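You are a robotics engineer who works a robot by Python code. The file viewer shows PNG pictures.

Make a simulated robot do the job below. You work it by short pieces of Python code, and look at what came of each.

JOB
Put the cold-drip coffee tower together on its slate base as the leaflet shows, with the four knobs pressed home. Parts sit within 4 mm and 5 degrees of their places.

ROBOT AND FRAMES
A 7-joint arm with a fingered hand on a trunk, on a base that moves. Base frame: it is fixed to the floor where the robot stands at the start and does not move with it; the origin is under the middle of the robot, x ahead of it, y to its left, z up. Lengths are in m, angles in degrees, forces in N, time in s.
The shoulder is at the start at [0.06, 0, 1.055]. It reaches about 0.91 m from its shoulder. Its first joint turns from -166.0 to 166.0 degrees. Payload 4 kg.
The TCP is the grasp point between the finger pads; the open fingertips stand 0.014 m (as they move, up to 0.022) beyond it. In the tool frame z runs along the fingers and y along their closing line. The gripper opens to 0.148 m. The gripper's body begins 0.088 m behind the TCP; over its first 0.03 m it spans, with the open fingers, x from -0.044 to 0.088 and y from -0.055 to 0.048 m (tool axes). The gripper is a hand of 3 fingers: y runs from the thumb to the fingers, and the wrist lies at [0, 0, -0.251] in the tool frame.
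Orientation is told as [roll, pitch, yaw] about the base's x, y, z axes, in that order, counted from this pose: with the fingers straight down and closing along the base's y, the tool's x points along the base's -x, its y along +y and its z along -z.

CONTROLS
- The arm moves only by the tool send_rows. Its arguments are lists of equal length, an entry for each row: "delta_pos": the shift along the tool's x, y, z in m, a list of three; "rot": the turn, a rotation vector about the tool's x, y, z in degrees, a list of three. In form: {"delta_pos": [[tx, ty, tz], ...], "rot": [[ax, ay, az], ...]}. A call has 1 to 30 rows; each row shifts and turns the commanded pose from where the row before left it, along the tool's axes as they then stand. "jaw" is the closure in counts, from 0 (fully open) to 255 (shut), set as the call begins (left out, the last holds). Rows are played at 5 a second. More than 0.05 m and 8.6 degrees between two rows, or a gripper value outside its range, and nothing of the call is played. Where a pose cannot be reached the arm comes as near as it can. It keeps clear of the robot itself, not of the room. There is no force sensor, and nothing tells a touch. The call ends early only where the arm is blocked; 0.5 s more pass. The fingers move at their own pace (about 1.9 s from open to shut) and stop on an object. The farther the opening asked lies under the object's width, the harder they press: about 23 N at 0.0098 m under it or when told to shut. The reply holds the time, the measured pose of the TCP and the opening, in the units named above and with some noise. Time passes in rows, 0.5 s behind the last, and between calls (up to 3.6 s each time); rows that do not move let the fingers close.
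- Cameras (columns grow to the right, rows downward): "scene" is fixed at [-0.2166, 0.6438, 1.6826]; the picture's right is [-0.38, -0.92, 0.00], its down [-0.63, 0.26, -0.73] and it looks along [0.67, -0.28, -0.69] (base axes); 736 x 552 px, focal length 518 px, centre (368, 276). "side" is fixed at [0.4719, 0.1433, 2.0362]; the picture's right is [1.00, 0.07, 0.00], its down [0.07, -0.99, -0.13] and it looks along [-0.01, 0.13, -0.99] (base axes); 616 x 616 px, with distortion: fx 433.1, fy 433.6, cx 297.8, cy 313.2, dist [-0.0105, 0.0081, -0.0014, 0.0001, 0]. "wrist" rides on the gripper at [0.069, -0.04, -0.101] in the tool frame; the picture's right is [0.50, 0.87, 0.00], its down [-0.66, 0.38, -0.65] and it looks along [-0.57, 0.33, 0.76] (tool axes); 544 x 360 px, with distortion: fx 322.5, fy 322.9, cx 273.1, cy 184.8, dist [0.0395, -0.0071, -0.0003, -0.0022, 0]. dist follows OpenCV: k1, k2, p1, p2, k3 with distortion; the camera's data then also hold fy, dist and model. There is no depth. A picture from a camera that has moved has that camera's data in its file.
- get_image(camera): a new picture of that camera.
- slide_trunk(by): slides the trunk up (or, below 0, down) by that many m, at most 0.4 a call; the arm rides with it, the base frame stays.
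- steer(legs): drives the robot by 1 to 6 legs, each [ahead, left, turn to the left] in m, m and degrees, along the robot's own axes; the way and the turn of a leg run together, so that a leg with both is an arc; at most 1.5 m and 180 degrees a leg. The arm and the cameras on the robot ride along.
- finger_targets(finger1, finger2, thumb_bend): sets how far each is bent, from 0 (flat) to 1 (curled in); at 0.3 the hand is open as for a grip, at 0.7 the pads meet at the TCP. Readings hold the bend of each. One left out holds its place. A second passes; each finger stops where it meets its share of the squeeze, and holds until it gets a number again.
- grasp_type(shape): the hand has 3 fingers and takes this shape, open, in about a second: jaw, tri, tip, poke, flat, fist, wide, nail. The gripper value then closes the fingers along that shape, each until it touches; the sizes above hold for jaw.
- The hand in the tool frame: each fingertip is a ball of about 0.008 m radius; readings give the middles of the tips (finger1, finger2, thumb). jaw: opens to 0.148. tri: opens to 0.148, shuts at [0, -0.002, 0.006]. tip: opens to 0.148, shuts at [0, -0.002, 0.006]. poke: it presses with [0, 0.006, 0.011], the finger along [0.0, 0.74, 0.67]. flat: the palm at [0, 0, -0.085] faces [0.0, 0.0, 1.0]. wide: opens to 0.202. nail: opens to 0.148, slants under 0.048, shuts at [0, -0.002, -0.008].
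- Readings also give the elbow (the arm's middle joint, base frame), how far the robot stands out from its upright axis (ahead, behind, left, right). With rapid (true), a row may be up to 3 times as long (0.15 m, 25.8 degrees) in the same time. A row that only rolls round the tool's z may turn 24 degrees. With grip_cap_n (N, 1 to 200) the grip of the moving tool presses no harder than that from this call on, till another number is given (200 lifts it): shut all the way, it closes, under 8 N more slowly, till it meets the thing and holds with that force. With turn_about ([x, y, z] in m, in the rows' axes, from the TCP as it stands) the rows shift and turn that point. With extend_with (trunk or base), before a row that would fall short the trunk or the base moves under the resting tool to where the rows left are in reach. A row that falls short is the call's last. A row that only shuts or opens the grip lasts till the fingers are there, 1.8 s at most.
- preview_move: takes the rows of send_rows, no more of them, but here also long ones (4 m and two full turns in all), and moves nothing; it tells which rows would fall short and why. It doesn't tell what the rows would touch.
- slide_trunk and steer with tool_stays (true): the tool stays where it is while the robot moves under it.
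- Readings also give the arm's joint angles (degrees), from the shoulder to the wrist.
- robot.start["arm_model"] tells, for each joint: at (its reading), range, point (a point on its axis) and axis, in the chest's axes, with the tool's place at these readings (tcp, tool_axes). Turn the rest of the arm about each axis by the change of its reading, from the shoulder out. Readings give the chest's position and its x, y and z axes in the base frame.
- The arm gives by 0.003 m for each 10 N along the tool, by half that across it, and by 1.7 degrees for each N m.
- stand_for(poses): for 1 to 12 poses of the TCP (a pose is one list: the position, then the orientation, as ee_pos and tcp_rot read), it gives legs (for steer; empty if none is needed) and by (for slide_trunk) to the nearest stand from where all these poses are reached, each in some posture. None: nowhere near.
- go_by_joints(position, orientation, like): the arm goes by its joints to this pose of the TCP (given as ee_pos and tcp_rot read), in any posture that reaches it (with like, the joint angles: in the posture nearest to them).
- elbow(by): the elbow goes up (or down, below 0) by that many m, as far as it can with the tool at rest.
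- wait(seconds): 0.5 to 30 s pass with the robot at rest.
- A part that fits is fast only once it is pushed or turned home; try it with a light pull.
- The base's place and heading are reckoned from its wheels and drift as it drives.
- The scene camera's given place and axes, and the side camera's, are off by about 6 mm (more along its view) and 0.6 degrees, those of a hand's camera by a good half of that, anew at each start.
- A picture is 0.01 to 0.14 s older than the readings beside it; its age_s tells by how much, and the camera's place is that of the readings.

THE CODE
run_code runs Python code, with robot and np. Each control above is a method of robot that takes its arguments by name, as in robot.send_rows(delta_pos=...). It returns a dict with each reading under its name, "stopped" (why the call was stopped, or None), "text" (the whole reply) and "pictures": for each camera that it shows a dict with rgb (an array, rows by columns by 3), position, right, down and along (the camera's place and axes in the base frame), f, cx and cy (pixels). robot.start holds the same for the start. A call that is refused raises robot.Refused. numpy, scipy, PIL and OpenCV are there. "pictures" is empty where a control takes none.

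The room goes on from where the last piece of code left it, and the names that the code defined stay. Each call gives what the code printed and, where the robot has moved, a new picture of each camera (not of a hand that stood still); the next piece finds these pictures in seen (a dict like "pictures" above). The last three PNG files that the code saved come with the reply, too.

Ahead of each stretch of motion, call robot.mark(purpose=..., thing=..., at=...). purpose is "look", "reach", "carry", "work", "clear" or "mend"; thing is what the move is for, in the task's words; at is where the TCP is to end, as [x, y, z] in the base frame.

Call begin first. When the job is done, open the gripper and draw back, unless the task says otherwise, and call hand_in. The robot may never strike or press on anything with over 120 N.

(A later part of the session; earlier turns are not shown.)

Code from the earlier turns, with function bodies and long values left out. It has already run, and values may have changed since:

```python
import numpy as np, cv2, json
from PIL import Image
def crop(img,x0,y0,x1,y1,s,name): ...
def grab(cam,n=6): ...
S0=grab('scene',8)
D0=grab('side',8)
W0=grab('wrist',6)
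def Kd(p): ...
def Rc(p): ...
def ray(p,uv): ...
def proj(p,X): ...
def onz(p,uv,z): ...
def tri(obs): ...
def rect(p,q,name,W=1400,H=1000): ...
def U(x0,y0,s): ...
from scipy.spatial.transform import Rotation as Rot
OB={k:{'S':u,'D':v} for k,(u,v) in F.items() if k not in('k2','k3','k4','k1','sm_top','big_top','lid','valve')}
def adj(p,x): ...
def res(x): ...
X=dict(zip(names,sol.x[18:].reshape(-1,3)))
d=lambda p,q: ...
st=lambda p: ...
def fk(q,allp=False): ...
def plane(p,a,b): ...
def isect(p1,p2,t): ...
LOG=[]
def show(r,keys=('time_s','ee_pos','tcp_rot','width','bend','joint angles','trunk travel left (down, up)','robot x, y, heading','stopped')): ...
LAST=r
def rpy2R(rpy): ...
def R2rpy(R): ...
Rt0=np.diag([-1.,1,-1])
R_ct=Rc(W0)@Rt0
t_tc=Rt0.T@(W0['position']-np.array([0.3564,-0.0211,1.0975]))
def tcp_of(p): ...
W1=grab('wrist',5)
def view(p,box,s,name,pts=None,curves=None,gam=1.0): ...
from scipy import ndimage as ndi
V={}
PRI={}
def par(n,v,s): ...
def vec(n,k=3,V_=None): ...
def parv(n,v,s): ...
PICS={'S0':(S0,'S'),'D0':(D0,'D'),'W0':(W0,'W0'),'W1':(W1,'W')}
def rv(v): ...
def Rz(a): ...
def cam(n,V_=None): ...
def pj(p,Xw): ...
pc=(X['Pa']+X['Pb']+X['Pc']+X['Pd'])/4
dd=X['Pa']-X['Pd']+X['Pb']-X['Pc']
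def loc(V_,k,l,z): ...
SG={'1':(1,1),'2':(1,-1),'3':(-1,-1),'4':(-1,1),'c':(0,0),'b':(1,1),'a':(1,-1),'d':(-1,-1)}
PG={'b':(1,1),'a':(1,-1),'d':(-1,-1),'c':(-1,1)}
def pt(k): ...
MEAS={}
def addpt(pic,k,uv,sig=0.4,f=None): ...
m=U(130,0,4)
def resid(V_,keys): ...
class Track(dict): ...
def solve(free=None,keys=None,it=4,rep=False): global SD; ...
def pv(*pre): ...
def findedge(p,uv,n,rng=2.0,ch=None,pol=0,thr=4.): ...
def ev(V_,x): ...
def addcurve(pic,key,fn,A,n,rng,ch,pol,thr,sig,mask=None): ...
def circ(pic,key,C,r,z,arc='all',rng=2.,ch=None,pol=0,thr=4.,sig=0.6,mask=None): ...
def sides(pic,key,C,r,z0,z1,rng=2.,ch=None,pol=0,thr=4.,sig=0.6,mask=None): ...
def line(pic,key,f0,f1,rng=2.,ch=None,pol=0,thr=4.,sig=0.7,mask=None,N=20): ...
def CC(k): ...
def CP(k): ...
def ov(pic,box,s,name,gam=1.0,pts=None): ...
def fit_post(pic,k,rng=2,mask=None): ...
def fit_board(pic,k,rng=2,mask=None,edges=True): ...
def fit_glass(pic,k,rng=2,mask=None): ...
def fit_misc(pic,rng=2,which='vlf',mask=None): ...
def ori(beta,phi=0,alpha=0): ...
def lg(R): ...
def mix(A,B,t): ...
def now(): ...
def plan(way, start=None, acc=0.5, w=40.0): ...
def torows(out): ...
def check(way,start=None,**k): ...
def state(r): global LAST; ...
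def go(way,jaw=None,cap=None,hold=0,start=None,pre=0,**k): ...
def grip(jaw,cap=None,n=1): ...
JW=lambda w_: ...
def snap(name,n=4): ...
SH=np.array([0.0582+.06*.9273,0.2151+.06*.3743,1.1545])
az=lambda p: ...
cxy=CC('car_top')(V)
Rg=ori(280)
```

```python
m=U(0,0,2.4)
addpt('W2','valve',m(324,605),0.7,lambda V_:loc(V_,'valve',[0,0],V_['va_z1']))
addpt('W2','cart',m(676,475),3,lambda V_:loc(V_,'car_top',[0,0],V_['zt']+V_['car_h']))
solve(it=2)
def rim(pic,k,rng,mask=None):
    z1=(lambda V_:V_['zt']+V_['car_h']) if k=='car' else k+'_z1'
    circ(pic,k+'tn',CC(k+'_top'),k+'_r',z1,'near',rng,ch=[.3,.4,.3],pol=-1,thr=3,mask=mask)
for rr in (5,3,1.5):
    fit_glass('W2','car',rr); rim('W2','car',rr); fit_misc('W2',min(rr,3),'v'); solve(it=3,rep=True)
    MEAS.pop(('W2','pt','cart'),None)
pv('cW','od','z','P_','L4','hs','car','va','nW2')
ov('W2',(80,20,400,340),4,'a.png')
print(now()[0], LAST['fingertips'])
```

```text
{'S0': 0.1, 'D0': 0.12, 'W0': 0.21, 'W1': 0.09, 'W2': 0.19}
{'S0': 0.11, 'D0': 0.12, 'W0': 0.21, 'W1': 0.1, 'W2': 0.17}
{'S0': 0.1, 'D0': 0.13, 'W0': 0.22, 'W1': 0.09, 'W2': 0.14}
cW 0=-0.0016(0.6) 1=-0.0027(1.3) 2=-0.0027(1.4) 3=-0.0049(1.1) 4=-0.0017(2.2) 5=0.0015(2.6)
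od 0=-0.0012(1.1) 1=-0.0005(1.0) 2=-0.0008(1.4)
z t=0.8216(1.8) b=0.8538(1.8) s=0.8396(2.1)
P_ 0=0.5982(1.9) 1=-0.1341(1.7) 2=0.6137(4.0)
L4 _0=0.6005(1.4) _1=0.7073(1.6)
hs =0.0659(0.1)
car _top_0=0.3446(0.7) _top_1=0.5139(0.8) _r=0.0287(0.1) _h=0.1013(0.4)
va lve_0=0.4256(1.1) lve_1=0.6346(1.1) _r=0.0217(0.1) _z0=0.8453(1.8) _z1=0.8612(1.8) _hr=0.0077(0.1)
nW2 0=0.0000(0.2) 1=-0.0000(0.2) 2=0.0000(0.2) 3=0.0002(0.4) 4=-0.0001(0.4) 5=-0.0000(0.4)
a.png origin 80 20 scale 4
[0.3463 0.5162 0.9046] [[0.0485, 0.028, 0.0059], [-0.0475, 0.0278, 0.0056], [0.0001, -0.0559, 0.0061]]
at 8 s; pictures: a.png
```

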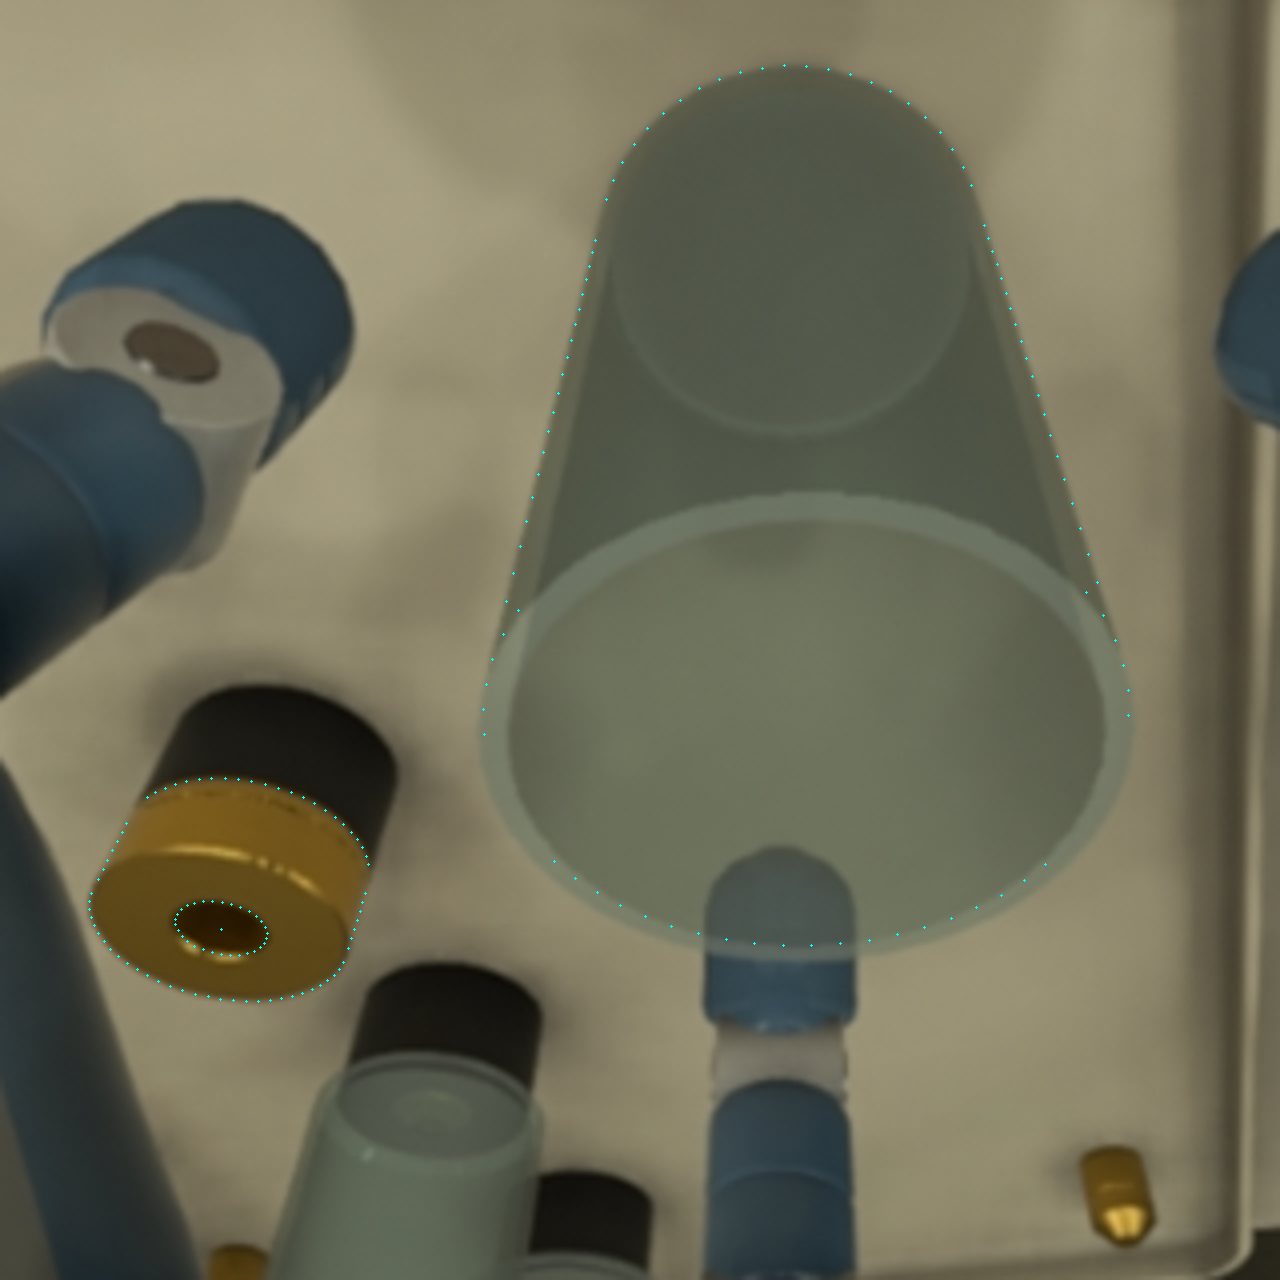

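```python
def fit_rim(pic,k,rng,mask=None):
    z1=(lambda V_:V_['zt']+V_['car_h']) if k=='car' else k+'_z1'; C=CC(k+'_top')
    circ(pic,k+'t',C,k+'_r',z1,'far',rng,ch=[1,0,0],pol=1,thr=2,mask=mask)
    circ(pic,k+'tn',C,k+'_r',z1,'near',rng,ch=[.3,.4,.3],pol=-1,thr=3,mask=mask)
V['car_h']+=.0015
for rr in (3,2,1.2):
    fit_rim('W2','car',rr); solve(it=3,rep=True)
    for pic in ('S0','D0','W1'): fit_glass(pic,'car',1.5)
pv('cW','od','z','P_','L4','hs','car','va','nW2')
ov('W2',(180,20,400,280),4,'a.png')
```

```text
{'S0': 0.12, 'D0': 0.13, 'W0': 0.26, 'W1': 0.1, 'W2': 0.12}
{'S0': 0.12, 'D0': 0.12, 'W0': 0.27, 'W1': 0.1, 'W2': 0.11}
{'S0': 0.12, 'D0': 0.12, 'W0': 0.27, 'W1': 0.1, 'W2': 0.11}
cW 0=-0.0008(0.6) 1=-0.0031(1.3) 2=-0.0027(1.4) 3=-0.0049(0.9) 4=-0.0012(2.2) 5=0.0018(2.6)
od 0=-0.0007(1.1) 1=0.0003(1.0) 2=-0.0004(1.4)
z t=0.8227(1.8) b=0.8549(1.8) s=0.8411(2.1)
P_ 0=0.5968(1.9) 1=-0.1325(1.7) 2=0.6138(4.0)
L4 _0=0.5992(1.3) _1=0.7061(1.6)
hs =0.0657(0.1)
car _top_0=0.3441(0.7) _top_1=0.5130(0.8) _r=0.0285(0.1) _h=0.1025(0.4)
va lve_0=0.4248(1.0) lve_1=0.6336(1.1) _r=0.0216(0.1) _z0=0.8455(1.8) _z1=0.8614(1.8) _hr=0.0077(0.1)
nW2 0=0.0000(0.2) 1=-0.0000(0.2) 2=-0.0000(0.2) 3=0.0003(0.4) 4=-0.0001(0.4) 5=-0.0000(0.4)
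a.png origin 180 20 scale 4
at 8 s; pictures: a.png
```

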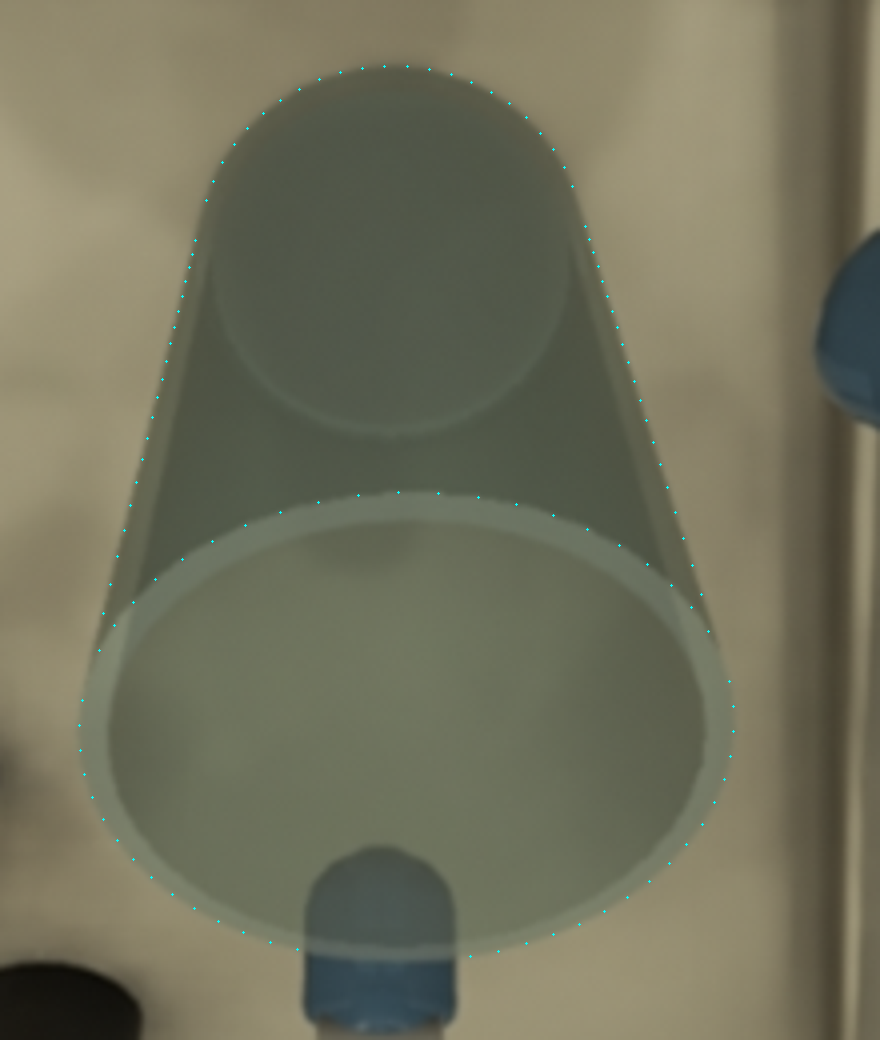

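```python
cxy=CC('car_top')(V)
go([([*cxy,.905],Rg,0,.05)],jaw=JW(.070))
r=grip(255,12)
snap('W3')
im=view(cam('W3'),(100,20,450,340),3.5,'a.png',None,[[[cxy[0]+V['car_r']*np.cos(t),cxy[1]+V['car_r']*np.sin(t),z] for t in np.linspace(0,6.28,50)] for z in (V['zt'],V['zt']+V['car_h'])])
```

```text
t 8.6 tcp [0.344  0.5131 0.9053] rpy [-0.33 -0.07 69.86] read- [ 1.4 -2.4  0.9] w 0.0758 bend [0.5, 0.5, 0.49] q [-156.4, -48.9, -117.1, 127.3, -65.3, 48.0, -54.0] trunk 0.001  
  rows 1 err mm [-0.04  0.07  0.26] deg [-0.05 -0.33 -0.14]
t 10.0 tcp [0.3441 0.5132 0.905 ] rpy [-0.31 -0.05 69.85] read- [ 1.3 -2.3  0.9] w 0.0543 bend [0.57, 0.55, 0.55] q [-156.5, -49.0, -117.1, 127.2, -65.3, 48.0, -54.0] trunk 0.001  
  tips [[0.0286, 0.0163, 0.0051], [-0.031, 0.0181, 0.0043], [-0.0002, -0.0339, 0.0063]]
a.png origin 100 20 scale 3.5
at 10 s; pictures: scene, wrist, side, a.png
```

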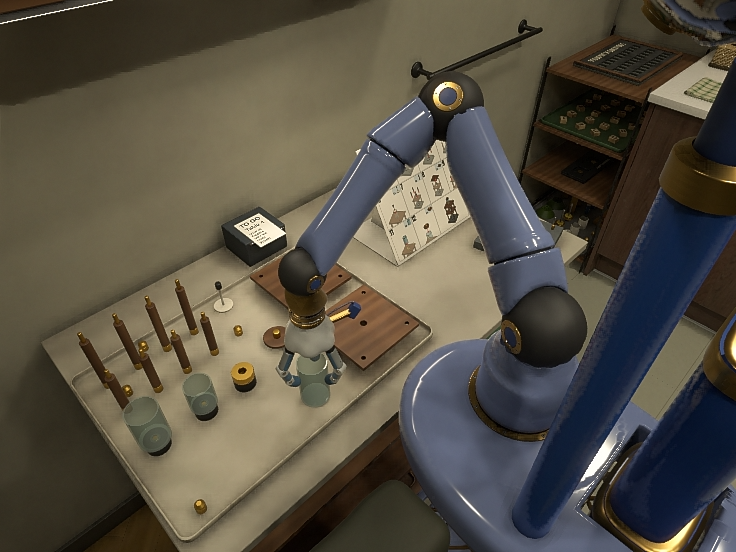

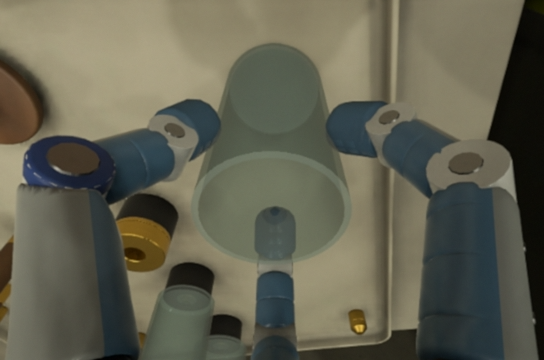

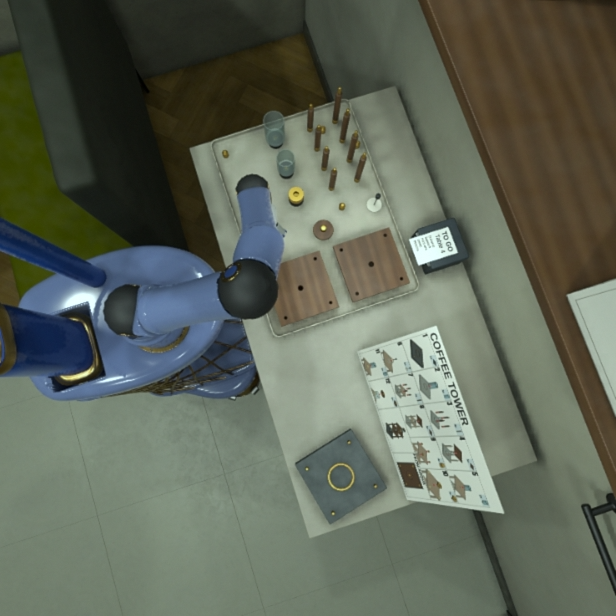

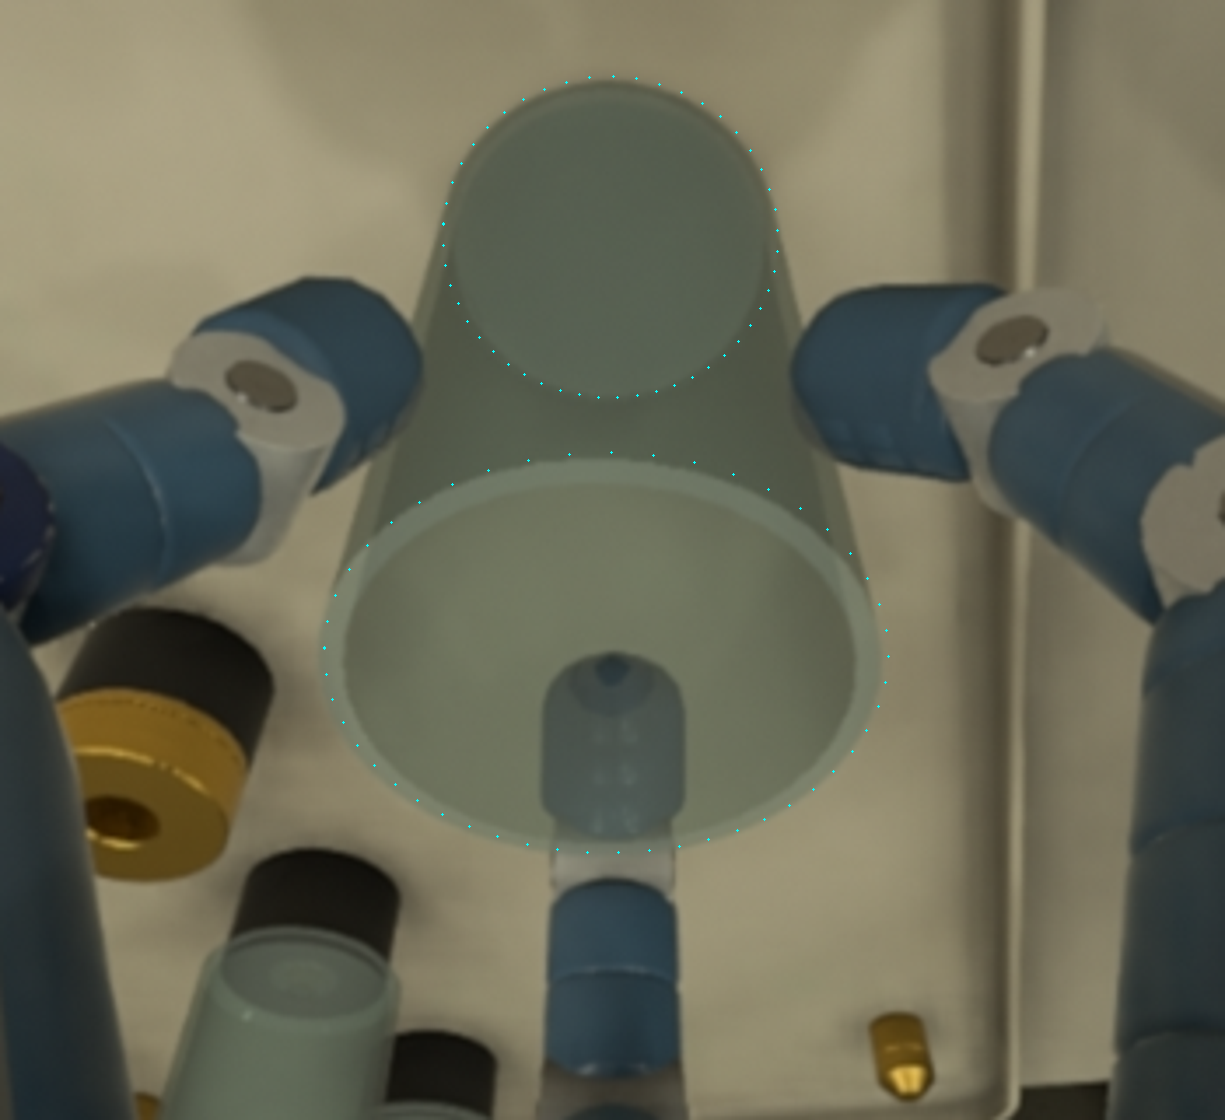

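```python
p0,R0=now(); ring=CC('P')(V); Rr=ori(205)
robot.mark(purpose='carry',thing='carafe',at=[*ring.round(4).tolist(),0.924])
go([([p0[0],p0[1],.99],Rg,.05,.15),([*ring,.995],Rr,.03,.24),([*ring,.955],Rr,0,.12)])
snap('W4'); 
def slate_curves():
    t=np.linspace(0,6.28,40);C=[]
    for k in 'abcd':
        c0=pt('P'+k)(V)[0]; C+=[np.c_[c0[0]+V['tr']*np.cos(t[::4]),c0[1]+V['tr']*np.sin(t[::4]),np.full(10,z)] for z in (V['zs'],V['zs']+V['ph'])]
    C+=[np.c_[V['P_0']+r_*np.cos(t),V['P_1']+r_*np.sin(t),np.full(40,V['zs']+V['ring_h'])] for r_ in (V['ring_o'],V['ring_i'])]
    return C
im=view(cam('W4'),(0,0,544,360),2.6,'a.png',{k:pt(k)(V)[0] for k in ('Ca','Cb','Cc','Cd')},slate_curves())
```

```text
t 14.5 tcp [ 0.6008 -0.1334  0.9546] rpy [-0.03  0.26 -4.92] read- [-0.5  0.3 -0.2] w 0.0537 bend [0.58, 0.55, 0.55] q [-97.7, -68.7, -123.1, 57.1, -53.3, 76.9, -99.1] trunk 0.001  
  rows 20 err mm [ 4.   -0.89 -0.44] deg [-0.    0.26  0.08]
a.png origin 0 0 scale 2.6
at 14 s; pictures: scene, wrist, side, a.png
```

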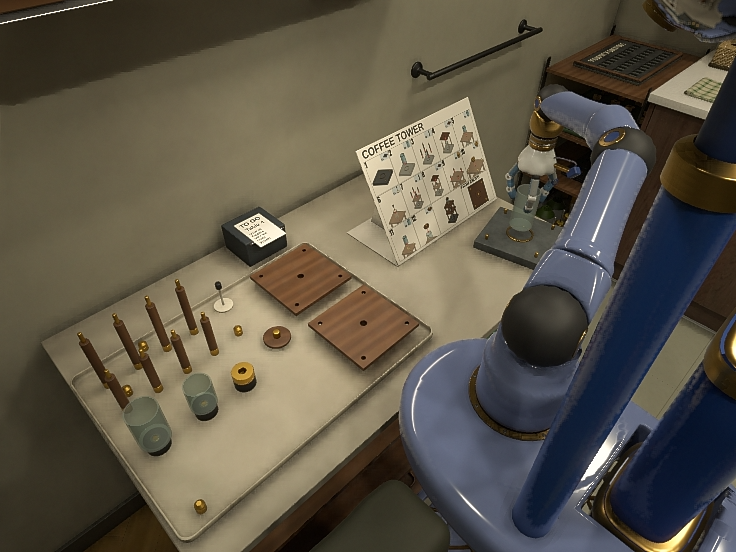

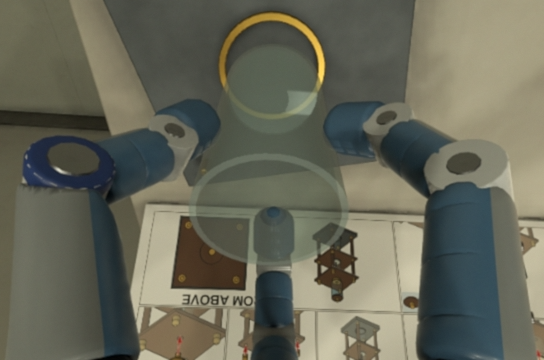

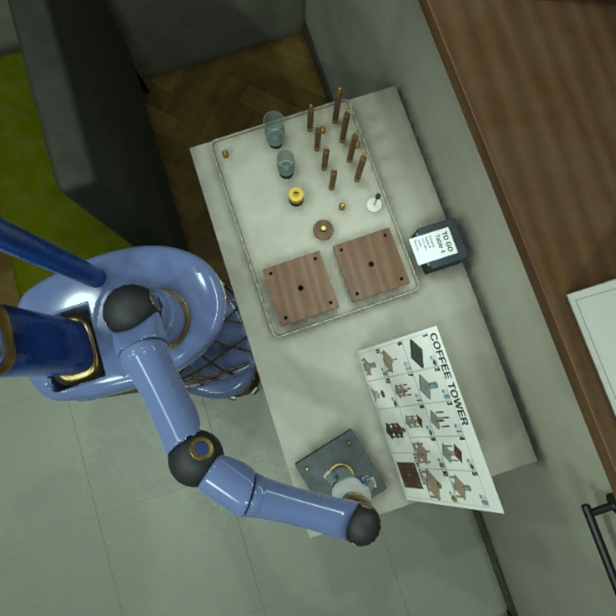

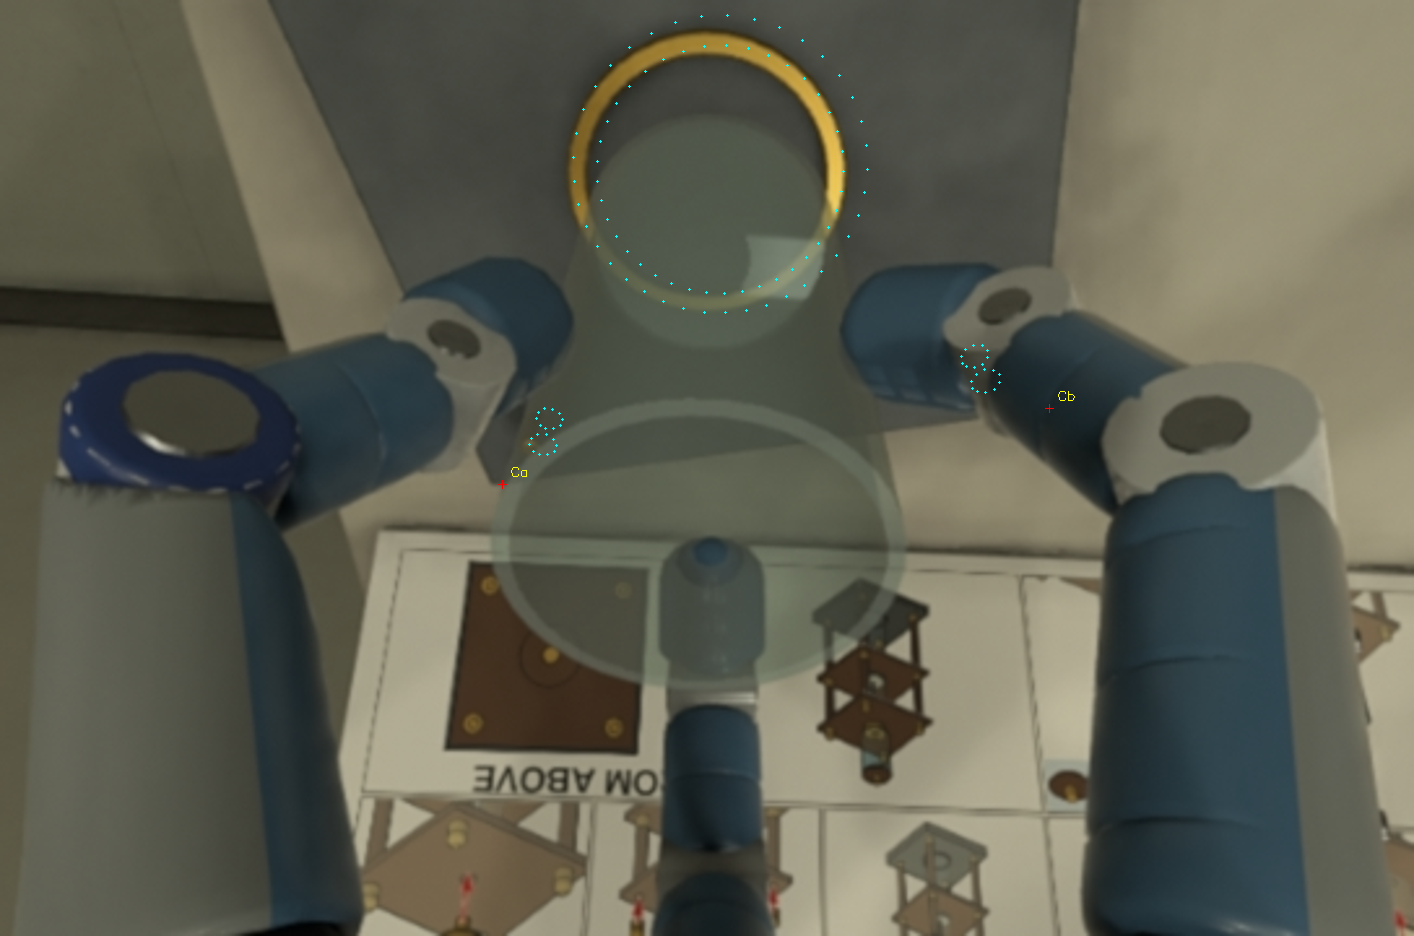

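```python
_cam=cam; HELD={}
def held_pose(h,V_=None):
    V_=V_ or V; H=HELD[h]; x=vec('h'+h+'_',6,V_); Q=rv(x[3:])   # deviation in the object's frame, about the grasp point g
    return H['p']+H['R']@(x[:3]+H['g']-Q@H['g']), H['R']@Q
def cam(n,V_=None):
    if '@' not in n: return _cam(n,V_)
    V_=V_ or V; base,h=n.split('@'); p=PICS[base][0]
    if 'R' not in p: p['R']=Rc(p)
    x=vec('cW',6,V_); pos=t_tc+x[:3]@R_ct; R=rv(x[3:])@R_ct; po,Ro=held_pose(h,V_)
    q={k:p[k] for k in p if k not in('position','right','down','along')}; q['position']=Ro.T@(pos-po); q['R']=R@Ro; q['right'],q['down'],q['along']=q['R']; return q
def newheld(h,origin,tcp,sp=(.001,.001,.0005),sr=(.05,.05,1e-5),Rw=np.eye(3)):
    p,R=tcp; g_=Rw.T@(p+R[:,2]*.006-origin)
    HELD[h]={'p':R.T@(np.array(origin)-p),'R':R.T@Rw,'g':g_}; parv('h'+h+'_',np.zeros(6),list(sp)+list(sr))
def hp(pic,h): n=pic+'@'+h; PICS[n]=(PICS[pic][0],'H'); return n
def held_world(h,tcp=None):
    p,R=tcp or now(); po,Ro=held_pose(h); return p+R@po,R@Ro
O=lambda V_:np.zeros(2)
def fit_slate(pic,rng=2,mask=None,pegs='',edges='',ringarc=True):
    zr=lambda V_:V_['zs']+V_['ring_h']
    if ringarc:
        circ(pic,'ro',CC('P'),'ring_o',zr,'all',rng,ch=[1,0,-.7],pol=-1,thr=6,mask=mask); circ(pic,'ri',CC('P'),'ring_i',zr,'all',rng,ch=[1,0,-.7],pol=1,thr=6,mask=mask)
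    for e_ in edges.split():
        line(pic,'C'+e_,pt('C'+e_[0]),pt('C'+e_[1]),rng,ch=[.5,.5,0],thr=8,mask=mask)
m=U(0,0,2.6)
addpt('W4','ring',m(708,172),1,lambda V_:loc(V_,'P',[0,0],V_['zs']+V_['ring_h'])); addpt('W4','Ca',m(494,482),1); V['ring_o']=.0345;V['ring_i']=.0305
solve(it=2); del MEAS[('W4','pt','ring')]
box=lambda x0,y0,x1,y1: (lambda uv:(uv[:,0]>x0)&(uv[:,0]<x1)&(uv[:,1]>y0)&(uv[:,1]<y1))
newheld('car',np.r_[CC('car_top')(V),V['zt']],tcp_of(PICS['W3'][0])); n4=hp('W4','car')
for rr in (3,2,1.5):
    fit_slate('W4',min(rr,2)); fit_slate('W0',1.5,mask=box(86,0,544,360)); fit_slate('D0',1.2)
    line('W4','Cad',pt('Ca'),pt('Cd'),rr,ch=[.5,.5,0],thr=8,mask=box(0,0,544,105)); line('W4','Cbc',pt('Cb'),pt('Cc'),rr,ch=[.5,.5,0],thr=8,mask=box(0,0,544,98)); line('W4','Cab',pt('Ca'),pt('Cb'),rr,ch=[.5,.5,0],thr=5,mask=box(225,0,370,360))
    circ(n4,'t',O,'car_r','car_h','all',rr+1,ch=[.3,.4,.3],thr=2); circ(n4,'b',O,'car_r',0,'near',rr,ch=[.3,.4,.3],pol=-1,thr=2)
    solve(it=3,rep=True)
pv('cW','od','z','P_','ring','hs','ss','hcar','nW4'); pw,Rw=held_world('car'); print(pw,Rw[:,2])
ov('W4',(120,0,430,280),4,'a.png'); ov(n4,(170,20,380,280),4,'b.png')
Image.fromarray(PICS['W4'][0]['rgb'][200:360,130:450][::-1,::-1]).resize((1280,640),Image.LANCZOS).save('c.png')
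```

```text
{'S0': 0.11, 'D0': 0.14, 'W0': 0.22, 'W1': 0.11, 'W2': 0.13, 'W4': 0.3, 'W4@car': 0.62}
{'S0': 0.11, 'D0': 0.14, 'W0': 0.33, 'W1': 0.11, 'W2': 0.14, 'W4': 0.18, 'W4@car': 0.14}
{'S0': 0.11, 'D0': 0.14, 'W0': 0.33, 'W1': 0.11, 'W2': 0.14, 'W4': 0.17, 'W4@car': 0.16}
cW 0=-0.0010(0.5) 1=-0.0043(0.6) 2=-0.0031(0.5) 3=-0.0035(0.7) 4=-0.0002(1.0) 5=0.0023(0.9)
od 0=-0.0005(0.3) 1=-0.0019(0.8) 2=0.0002(1.2)
z t=0.8217(0.5) b=0.8537(0.6) s=0.8393(0.8)
P_ 0=0.5989(0.6) 1=-0.1355(0.6) 2=0.6145(2.1)
ring _o=0.0348(0.1) _i=0.0307(0.1) _h=0.0044(0.4)
hs =0.0659(0.1)
ss =0.0899(0.2)
hcar _0=0.0011(0.5) _1=0.0012(0.5) _2=0.0000(0.5) _3=-0.0044(1.2) _4=0.0071(1.4) _5=0.0000(0.0)
nW4 0=-0.0001(0.2) 1=0.0001(0.2) 2=-0.0001(0.2) 3=0.0001(0.4) 4=0.0001(0.4) 5=0.0001(0.4)
[ 0.6008 -0.1339  0.8719] [ 0.0111 -0.0111  0.9999]
a.png origin 120 0 scale 4
b.png origin 170 20 scale 4
at 14 s; pictures: a.png, b.png, c.png
```

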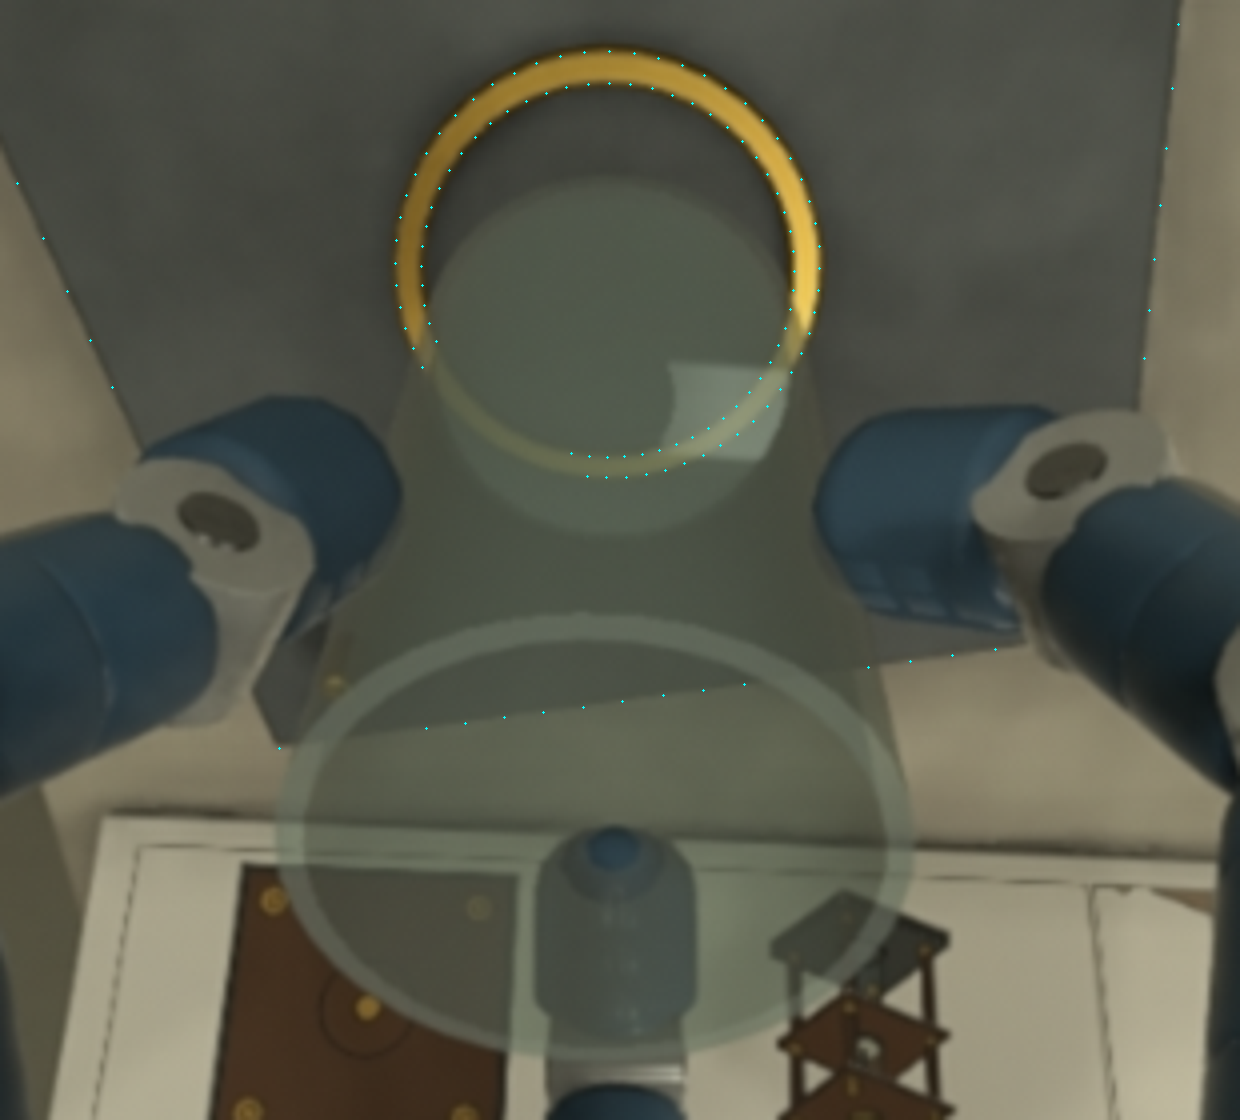

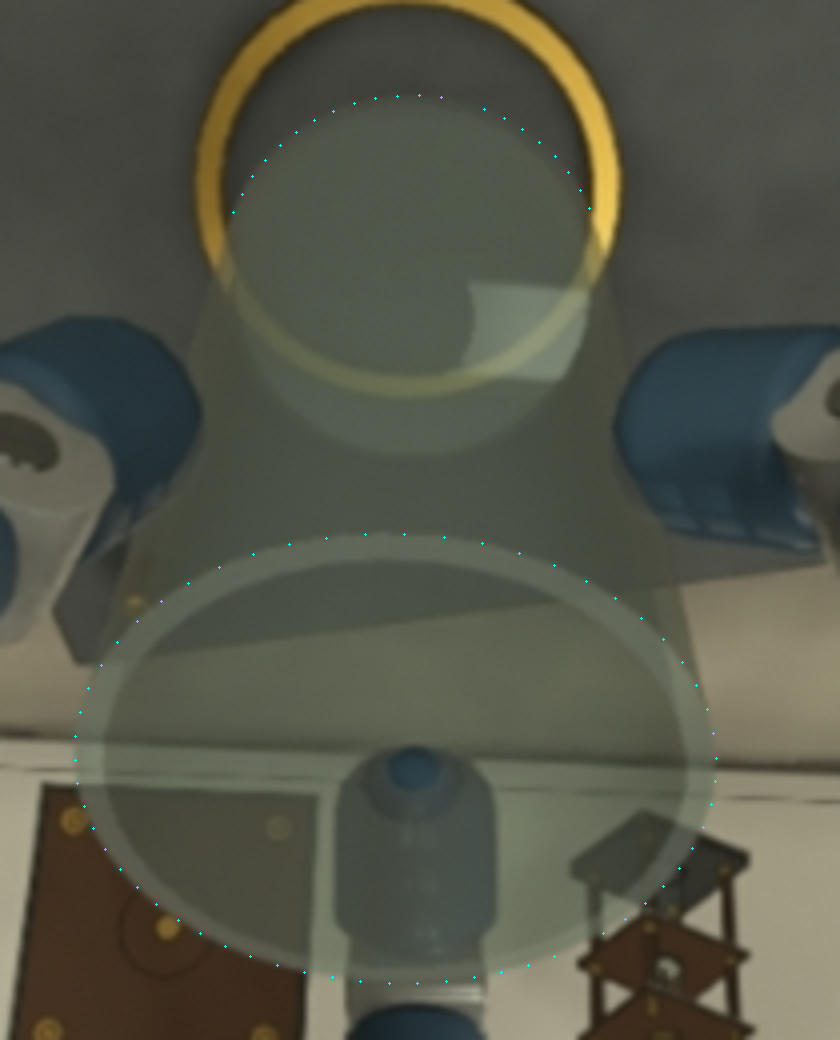

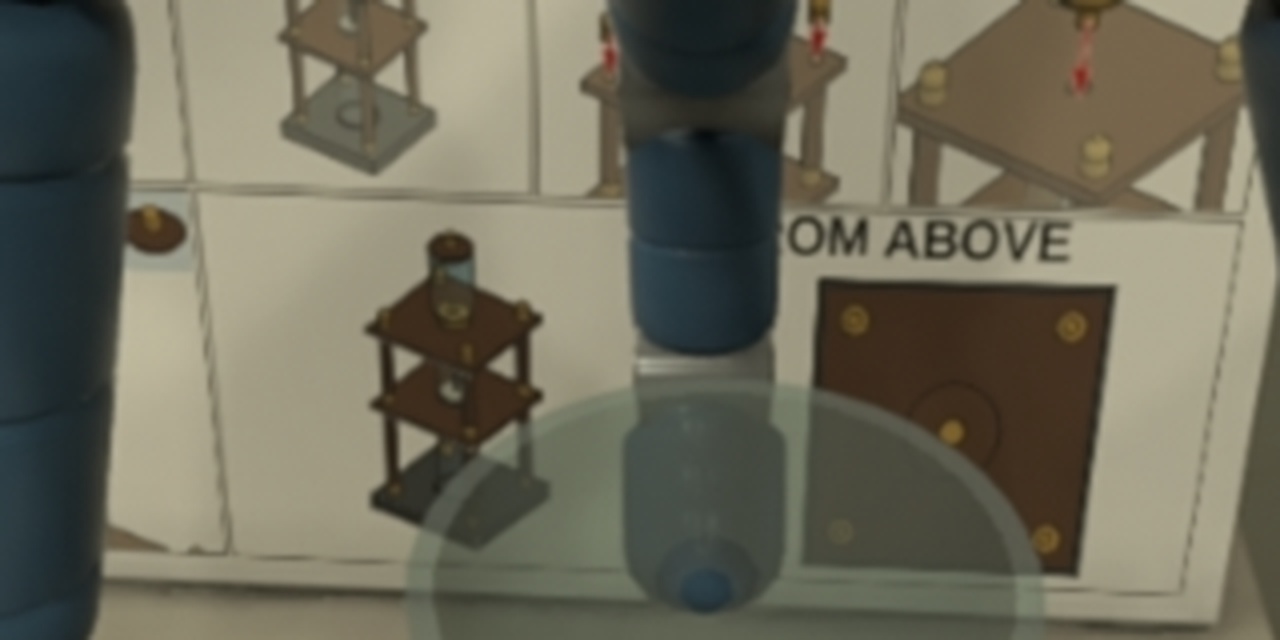

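```python
import re
def tips_at(dp):
    t=robot.preview_move(delta_pos=[list(dp)],rot=[[0,0,0]])['text']; 
    mm=re.search(r'\(base frame\): (\[\[.*\]\])',t); return (np.array(json.loads(mm.group(1))) if mm else None),t
a0,t=tips_at([0,0,0]); print(t)
p,R=now(); print(p+np.array(LAST['fingertips'])@R.T)
for dp in ([2,0,0],[0,2,0],[0.3,0,0]):
    a1,t=tips_at(dp); print(t); 
    if a1 is not None: print((a1-a0).mean(0)/np.linalg.norm(dp), R@np.array(dp)/np.linalg.norm(dp))
```

```text
every row is in reach
fingertips at the last pose, as now bent (base frame): [[0.575, -0.116, 0.95], [0.633, -0.117, 0.95], [0.598, -0.167, 0.949]]
[[ 0.5753 -0.1161  0.9491]
 [ 0.6333 -0.118   0.9501]
 [ 0.5981 -0.1672  0.9483]]
Traceback (most recent call last):
  File "code19", line 9, in <module>
    a1,t=tips_at(dp); print(t);
         ~~~~~~~^^^^
  File "code19", line 4, in tips_at
    t=robot.preview_move(delta_pos=[list(dp)],rot=[[0,0,0]])['text'];
      ~~~~~~~~~~~~~~~~~~^^^^^^^^^^^^^^^^^^^^^^^^^^^^^^^^^^^^
Refused: 2 is not a number from -1.5 to 1.5
at 14 s; pictures: scene, wrist, side
```

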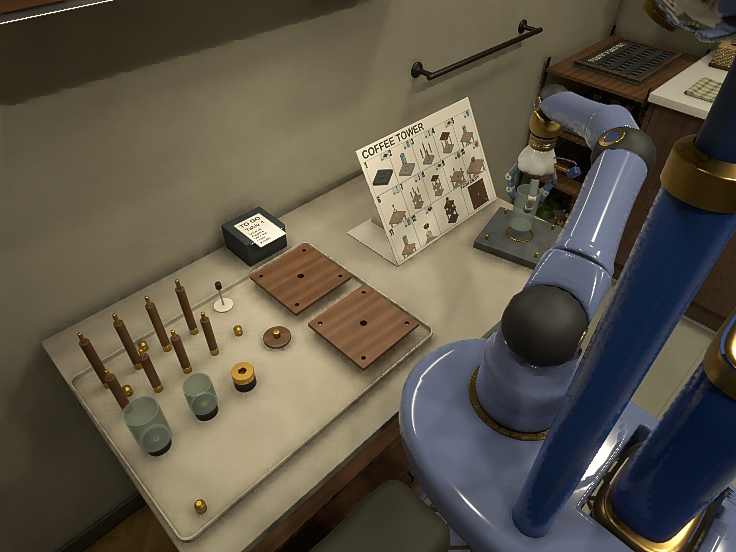

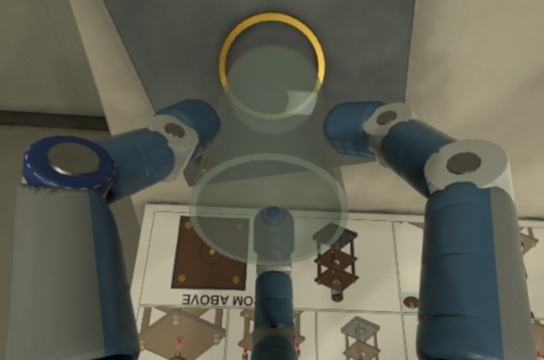

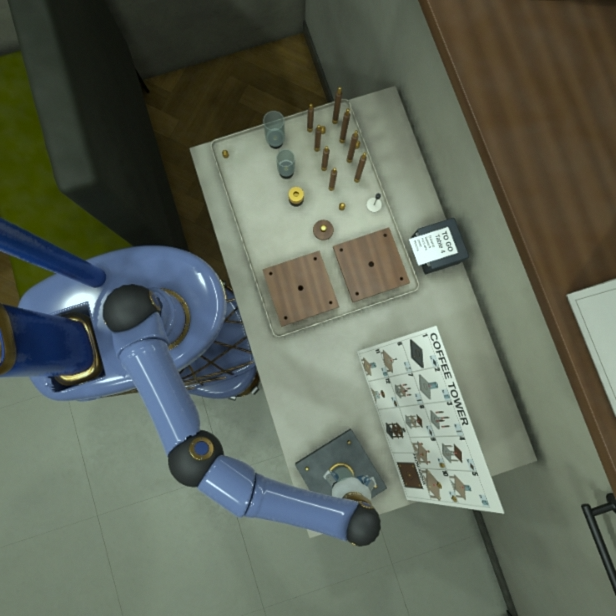

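```python
for dp in ([1.5,0,0],[0,1.5,0],[0.3,0,0]):
    a1,t=tips_at(dp); print(t); 
    if a1 is not None: print((a1-a0).mean(0)/np.linalg.norm(dp), R@np.array(dp)/np.linalg.norm(dp))
```

```text
would fall short: row 1 (row 1: the arm would meet the robot's body; short by 0.804 m and 0.0 degrees; no clear posture reaches the last pose from here; it does with the base -0.6 m ahead and 0.0 to the left; with extend_with the robot looks for a place from which the rows are in reach)
fingertips at the last pose, as now bent (base frame): [[-0.92, 0.009, 0.954], [-0.862, 0.007, 0.954], [-0.897, -0.042, 0.953]]
[-0.9967  0.0831  0.0027] [-0.9963  0.0858  0.0046]
would fall short: row 1 (row 1: joint 1, 2 at its end (1 is at the shoulder); short by 0.811 m and 0.0 degrees; no clear posture reaches the last pose from here; with extend_with the robot looks for a place from which the rows are in reach)
fingertips at the last pose, as now bent (base frame): [[0.7, 1.379, 0.949], [0.758, 1.377, 0.949], [0.722, 1.328, 0.948]]
[ 0.0831  0.9964 -0.0007] [ 0.0858  0.9963 -0.0005]
every row is in reach
fingertips at the last pose, as now bent (base frame): [[0.276, -0.091, 0.951], [0.334, -0.092, 0.951], [0.299, -0.142, 0.95]]
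[-0.9967  0.0833  0.0033] [-0.9963  0.0858  0.0046]
at 14 s; pictures: scene, wrist, side
```

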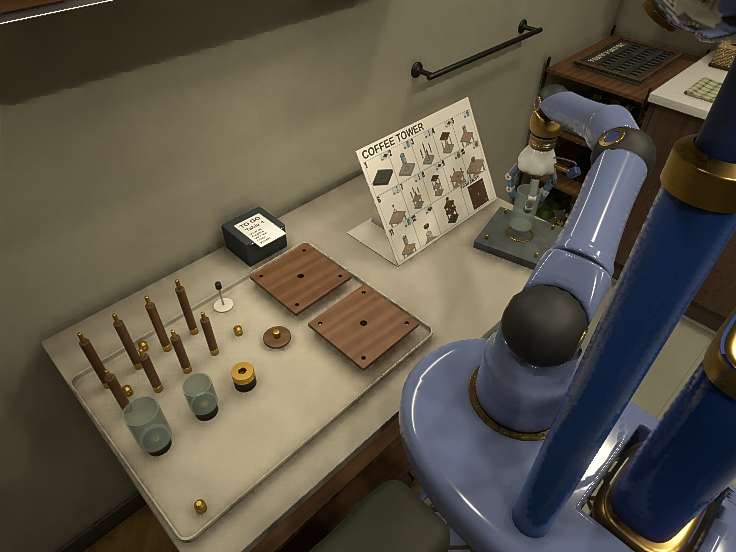

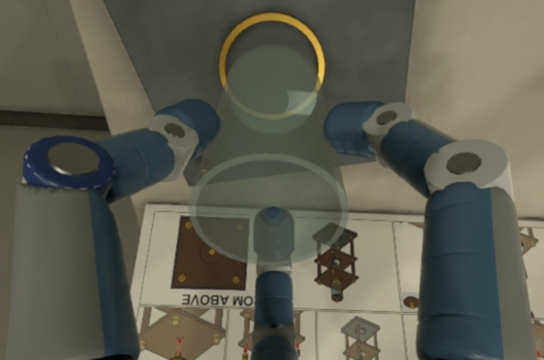

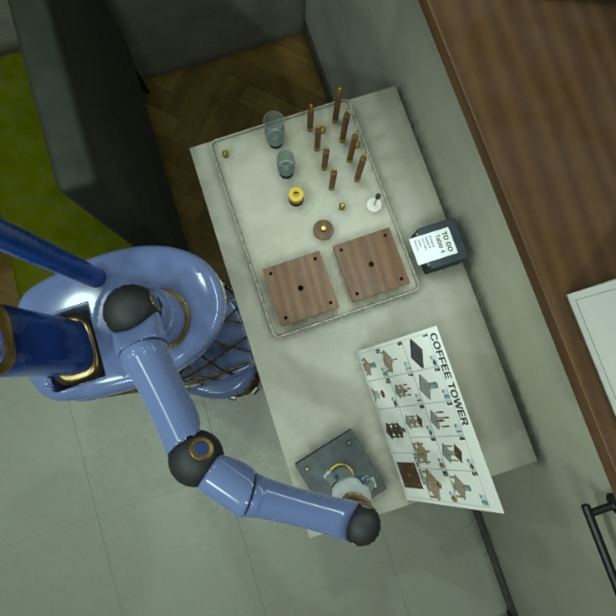

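```python
def cmd():
    ex=(tips_at([1.4,0,0])[0]-tips_at([-1.4,0,0])[0]).mean(0)/2.8; a_,b_=tips_at([0,1.4,0])[0],tips_at([0,-1.4,0])[0]; ey=(a_-b_).mean(0)/2.8
    u,s,vt=np.linalg.svd(np.c_[ex,ey,np.cross(ex,ey)]); R=u@vt
    p=((a_+b_)/2-np.array(LAST['fingertips'])@R.T).mean(0); return p,R
CMD=cmd(); print(CMD[0],R2rpy(CMD[1]),now()[0],R2rpy(now()[1]))
def go(way,jaw=None,cap=None,hold=0,pre=0,**k):
    global CMD
    out=plan(way,CMD,**k); out=[out[0]]*pre+out+[out[-1]]*hold; dp,dr=torows(out)
    assert len(dp)<=30,len(dp)
    t=robot.preview_move(delta_pos=dp,rot=dr)['text']
    assert t.startswith('every row is in reach'),t
    kw={}
    if jaw is not None: kw['jaw']=int(jaw)
    if cap is not None: kw['grip_cap_n']=cap
    r=robot.send_rows(delta_pos=dp,rot=dr,**kw); p,R=state(r); CMD=out[-1]
    c_=cmd()
    if np.linalg.norm(c_[0]-CMD[0])>.0015 or np.linalg.norm(lg(c_[1]@CMD[1].T))>.002: print('  CMD resync',(c_[0]-CMD[0])*1000,np.degrees(lg(c_[1]@CMD[1].T))); CMD=c_
    print('  rows',len(dp),'err mm',((p-out[-1][0])*1000).round(2),'deg',np.degrees(lg(R@out[-1][1].T)).round(2)); return r
def aim(h,target,upright=True,Rw=None,lever=np.zeros(3)):
    # commanded pose that takes the held thing's origin (+lever) to target, keeping the present tracking error
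    pw,Ro=held_world(h); pw=pw+Ro@lever
    if Rw is not None: Q=Rw@Ro.T
    elif upright: ax=np.cross(Ro[:,2],[0,0,1]); Q=rv(ax/max(np.linalg.norm(ax),1e-9)*np.arcsin(np.linalg.norm(ax)))
    else: Q=np.eye(3)
    return np.array(target)+Q@(CMD[0]-pw),Q@CMD[1]
ring=CC('P')(V); pt_,Rt=aim('car',[*ring,V['zs']+.0003])
robot.mark(purpose='carry',thing='carafe',at=pt_.round(4).tolist())
go([(pt_+[0,0,.014],Rt,.006,.08),(pt_,Rt,0,.03)])
snap('W5'); print(held_world('car')[0],ring,V['zs'])
n5=hp('W5','car')
for rr in (2,1.5):
    fit_slate('W5',rr); circ(n5,'t',O,'car_r','car_h','all',rr,ch=[.3,.4,.3],thr=2)
    solve(it=2,rep=True)
print(held_world('car')[0],CC('P')(V),V['zs'])
ov('W5',(120,0,430,280),4,'a.png'); ov(n5,(170,20,380,280),4,'b.png')
```

```text
[ 0.6006 -0.1328  0.9551] [-0.0409  0.1501 -4.7594] [ 0.6008 -0.1334  0.9546] [-0.0278  0.2627 -4.9203]
t 15.5 tcp [ 0.5974 -0.1331  0.9258] rpy [-0.86 -0.5  -4.97] read- [ 0.5 -0.5 -0.5] w 0.0542 bend [0.58, 0.55, 0.55] q [-96.7, -70.1, -124.0, 60.5, -55.4, 72.5, -97.2] trunk 0.001  
  rows 4 err mm [-0.33  0.4   3.08] deg [-0.23  0.05 -0.21]
[ 0.5984 -0.1349  0.8432] [ 0.5989 -0.1355] 0.8393405674654933
{'S0': 0.11, 'D0': 0.14, 'W0': 0.36, 'W1': 0.11, 'W2': 0.13, 'W4': 0.14, 'W4@car': 0.39, 'W5': 0.14, 'W5@car': 0.62}
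{'S0': 0.11, 'D0': 0.14, 'W0': 0.36, 'W1': 0.11, 'W2': 0.13, 'W4': 0.13, 'W4@car': 0.51, 'W5': 0.15, 'W5@car': 0.42}
[ 0.5983 -0.1347  0.8432] [ 0.5989 -0.1349] 0.8390687265318093
a.png origin 120 0 scale 4
b.png origin 170 20 scale 4
at 15 s; pictures: scene, wrist, side, a.png, b.png
```

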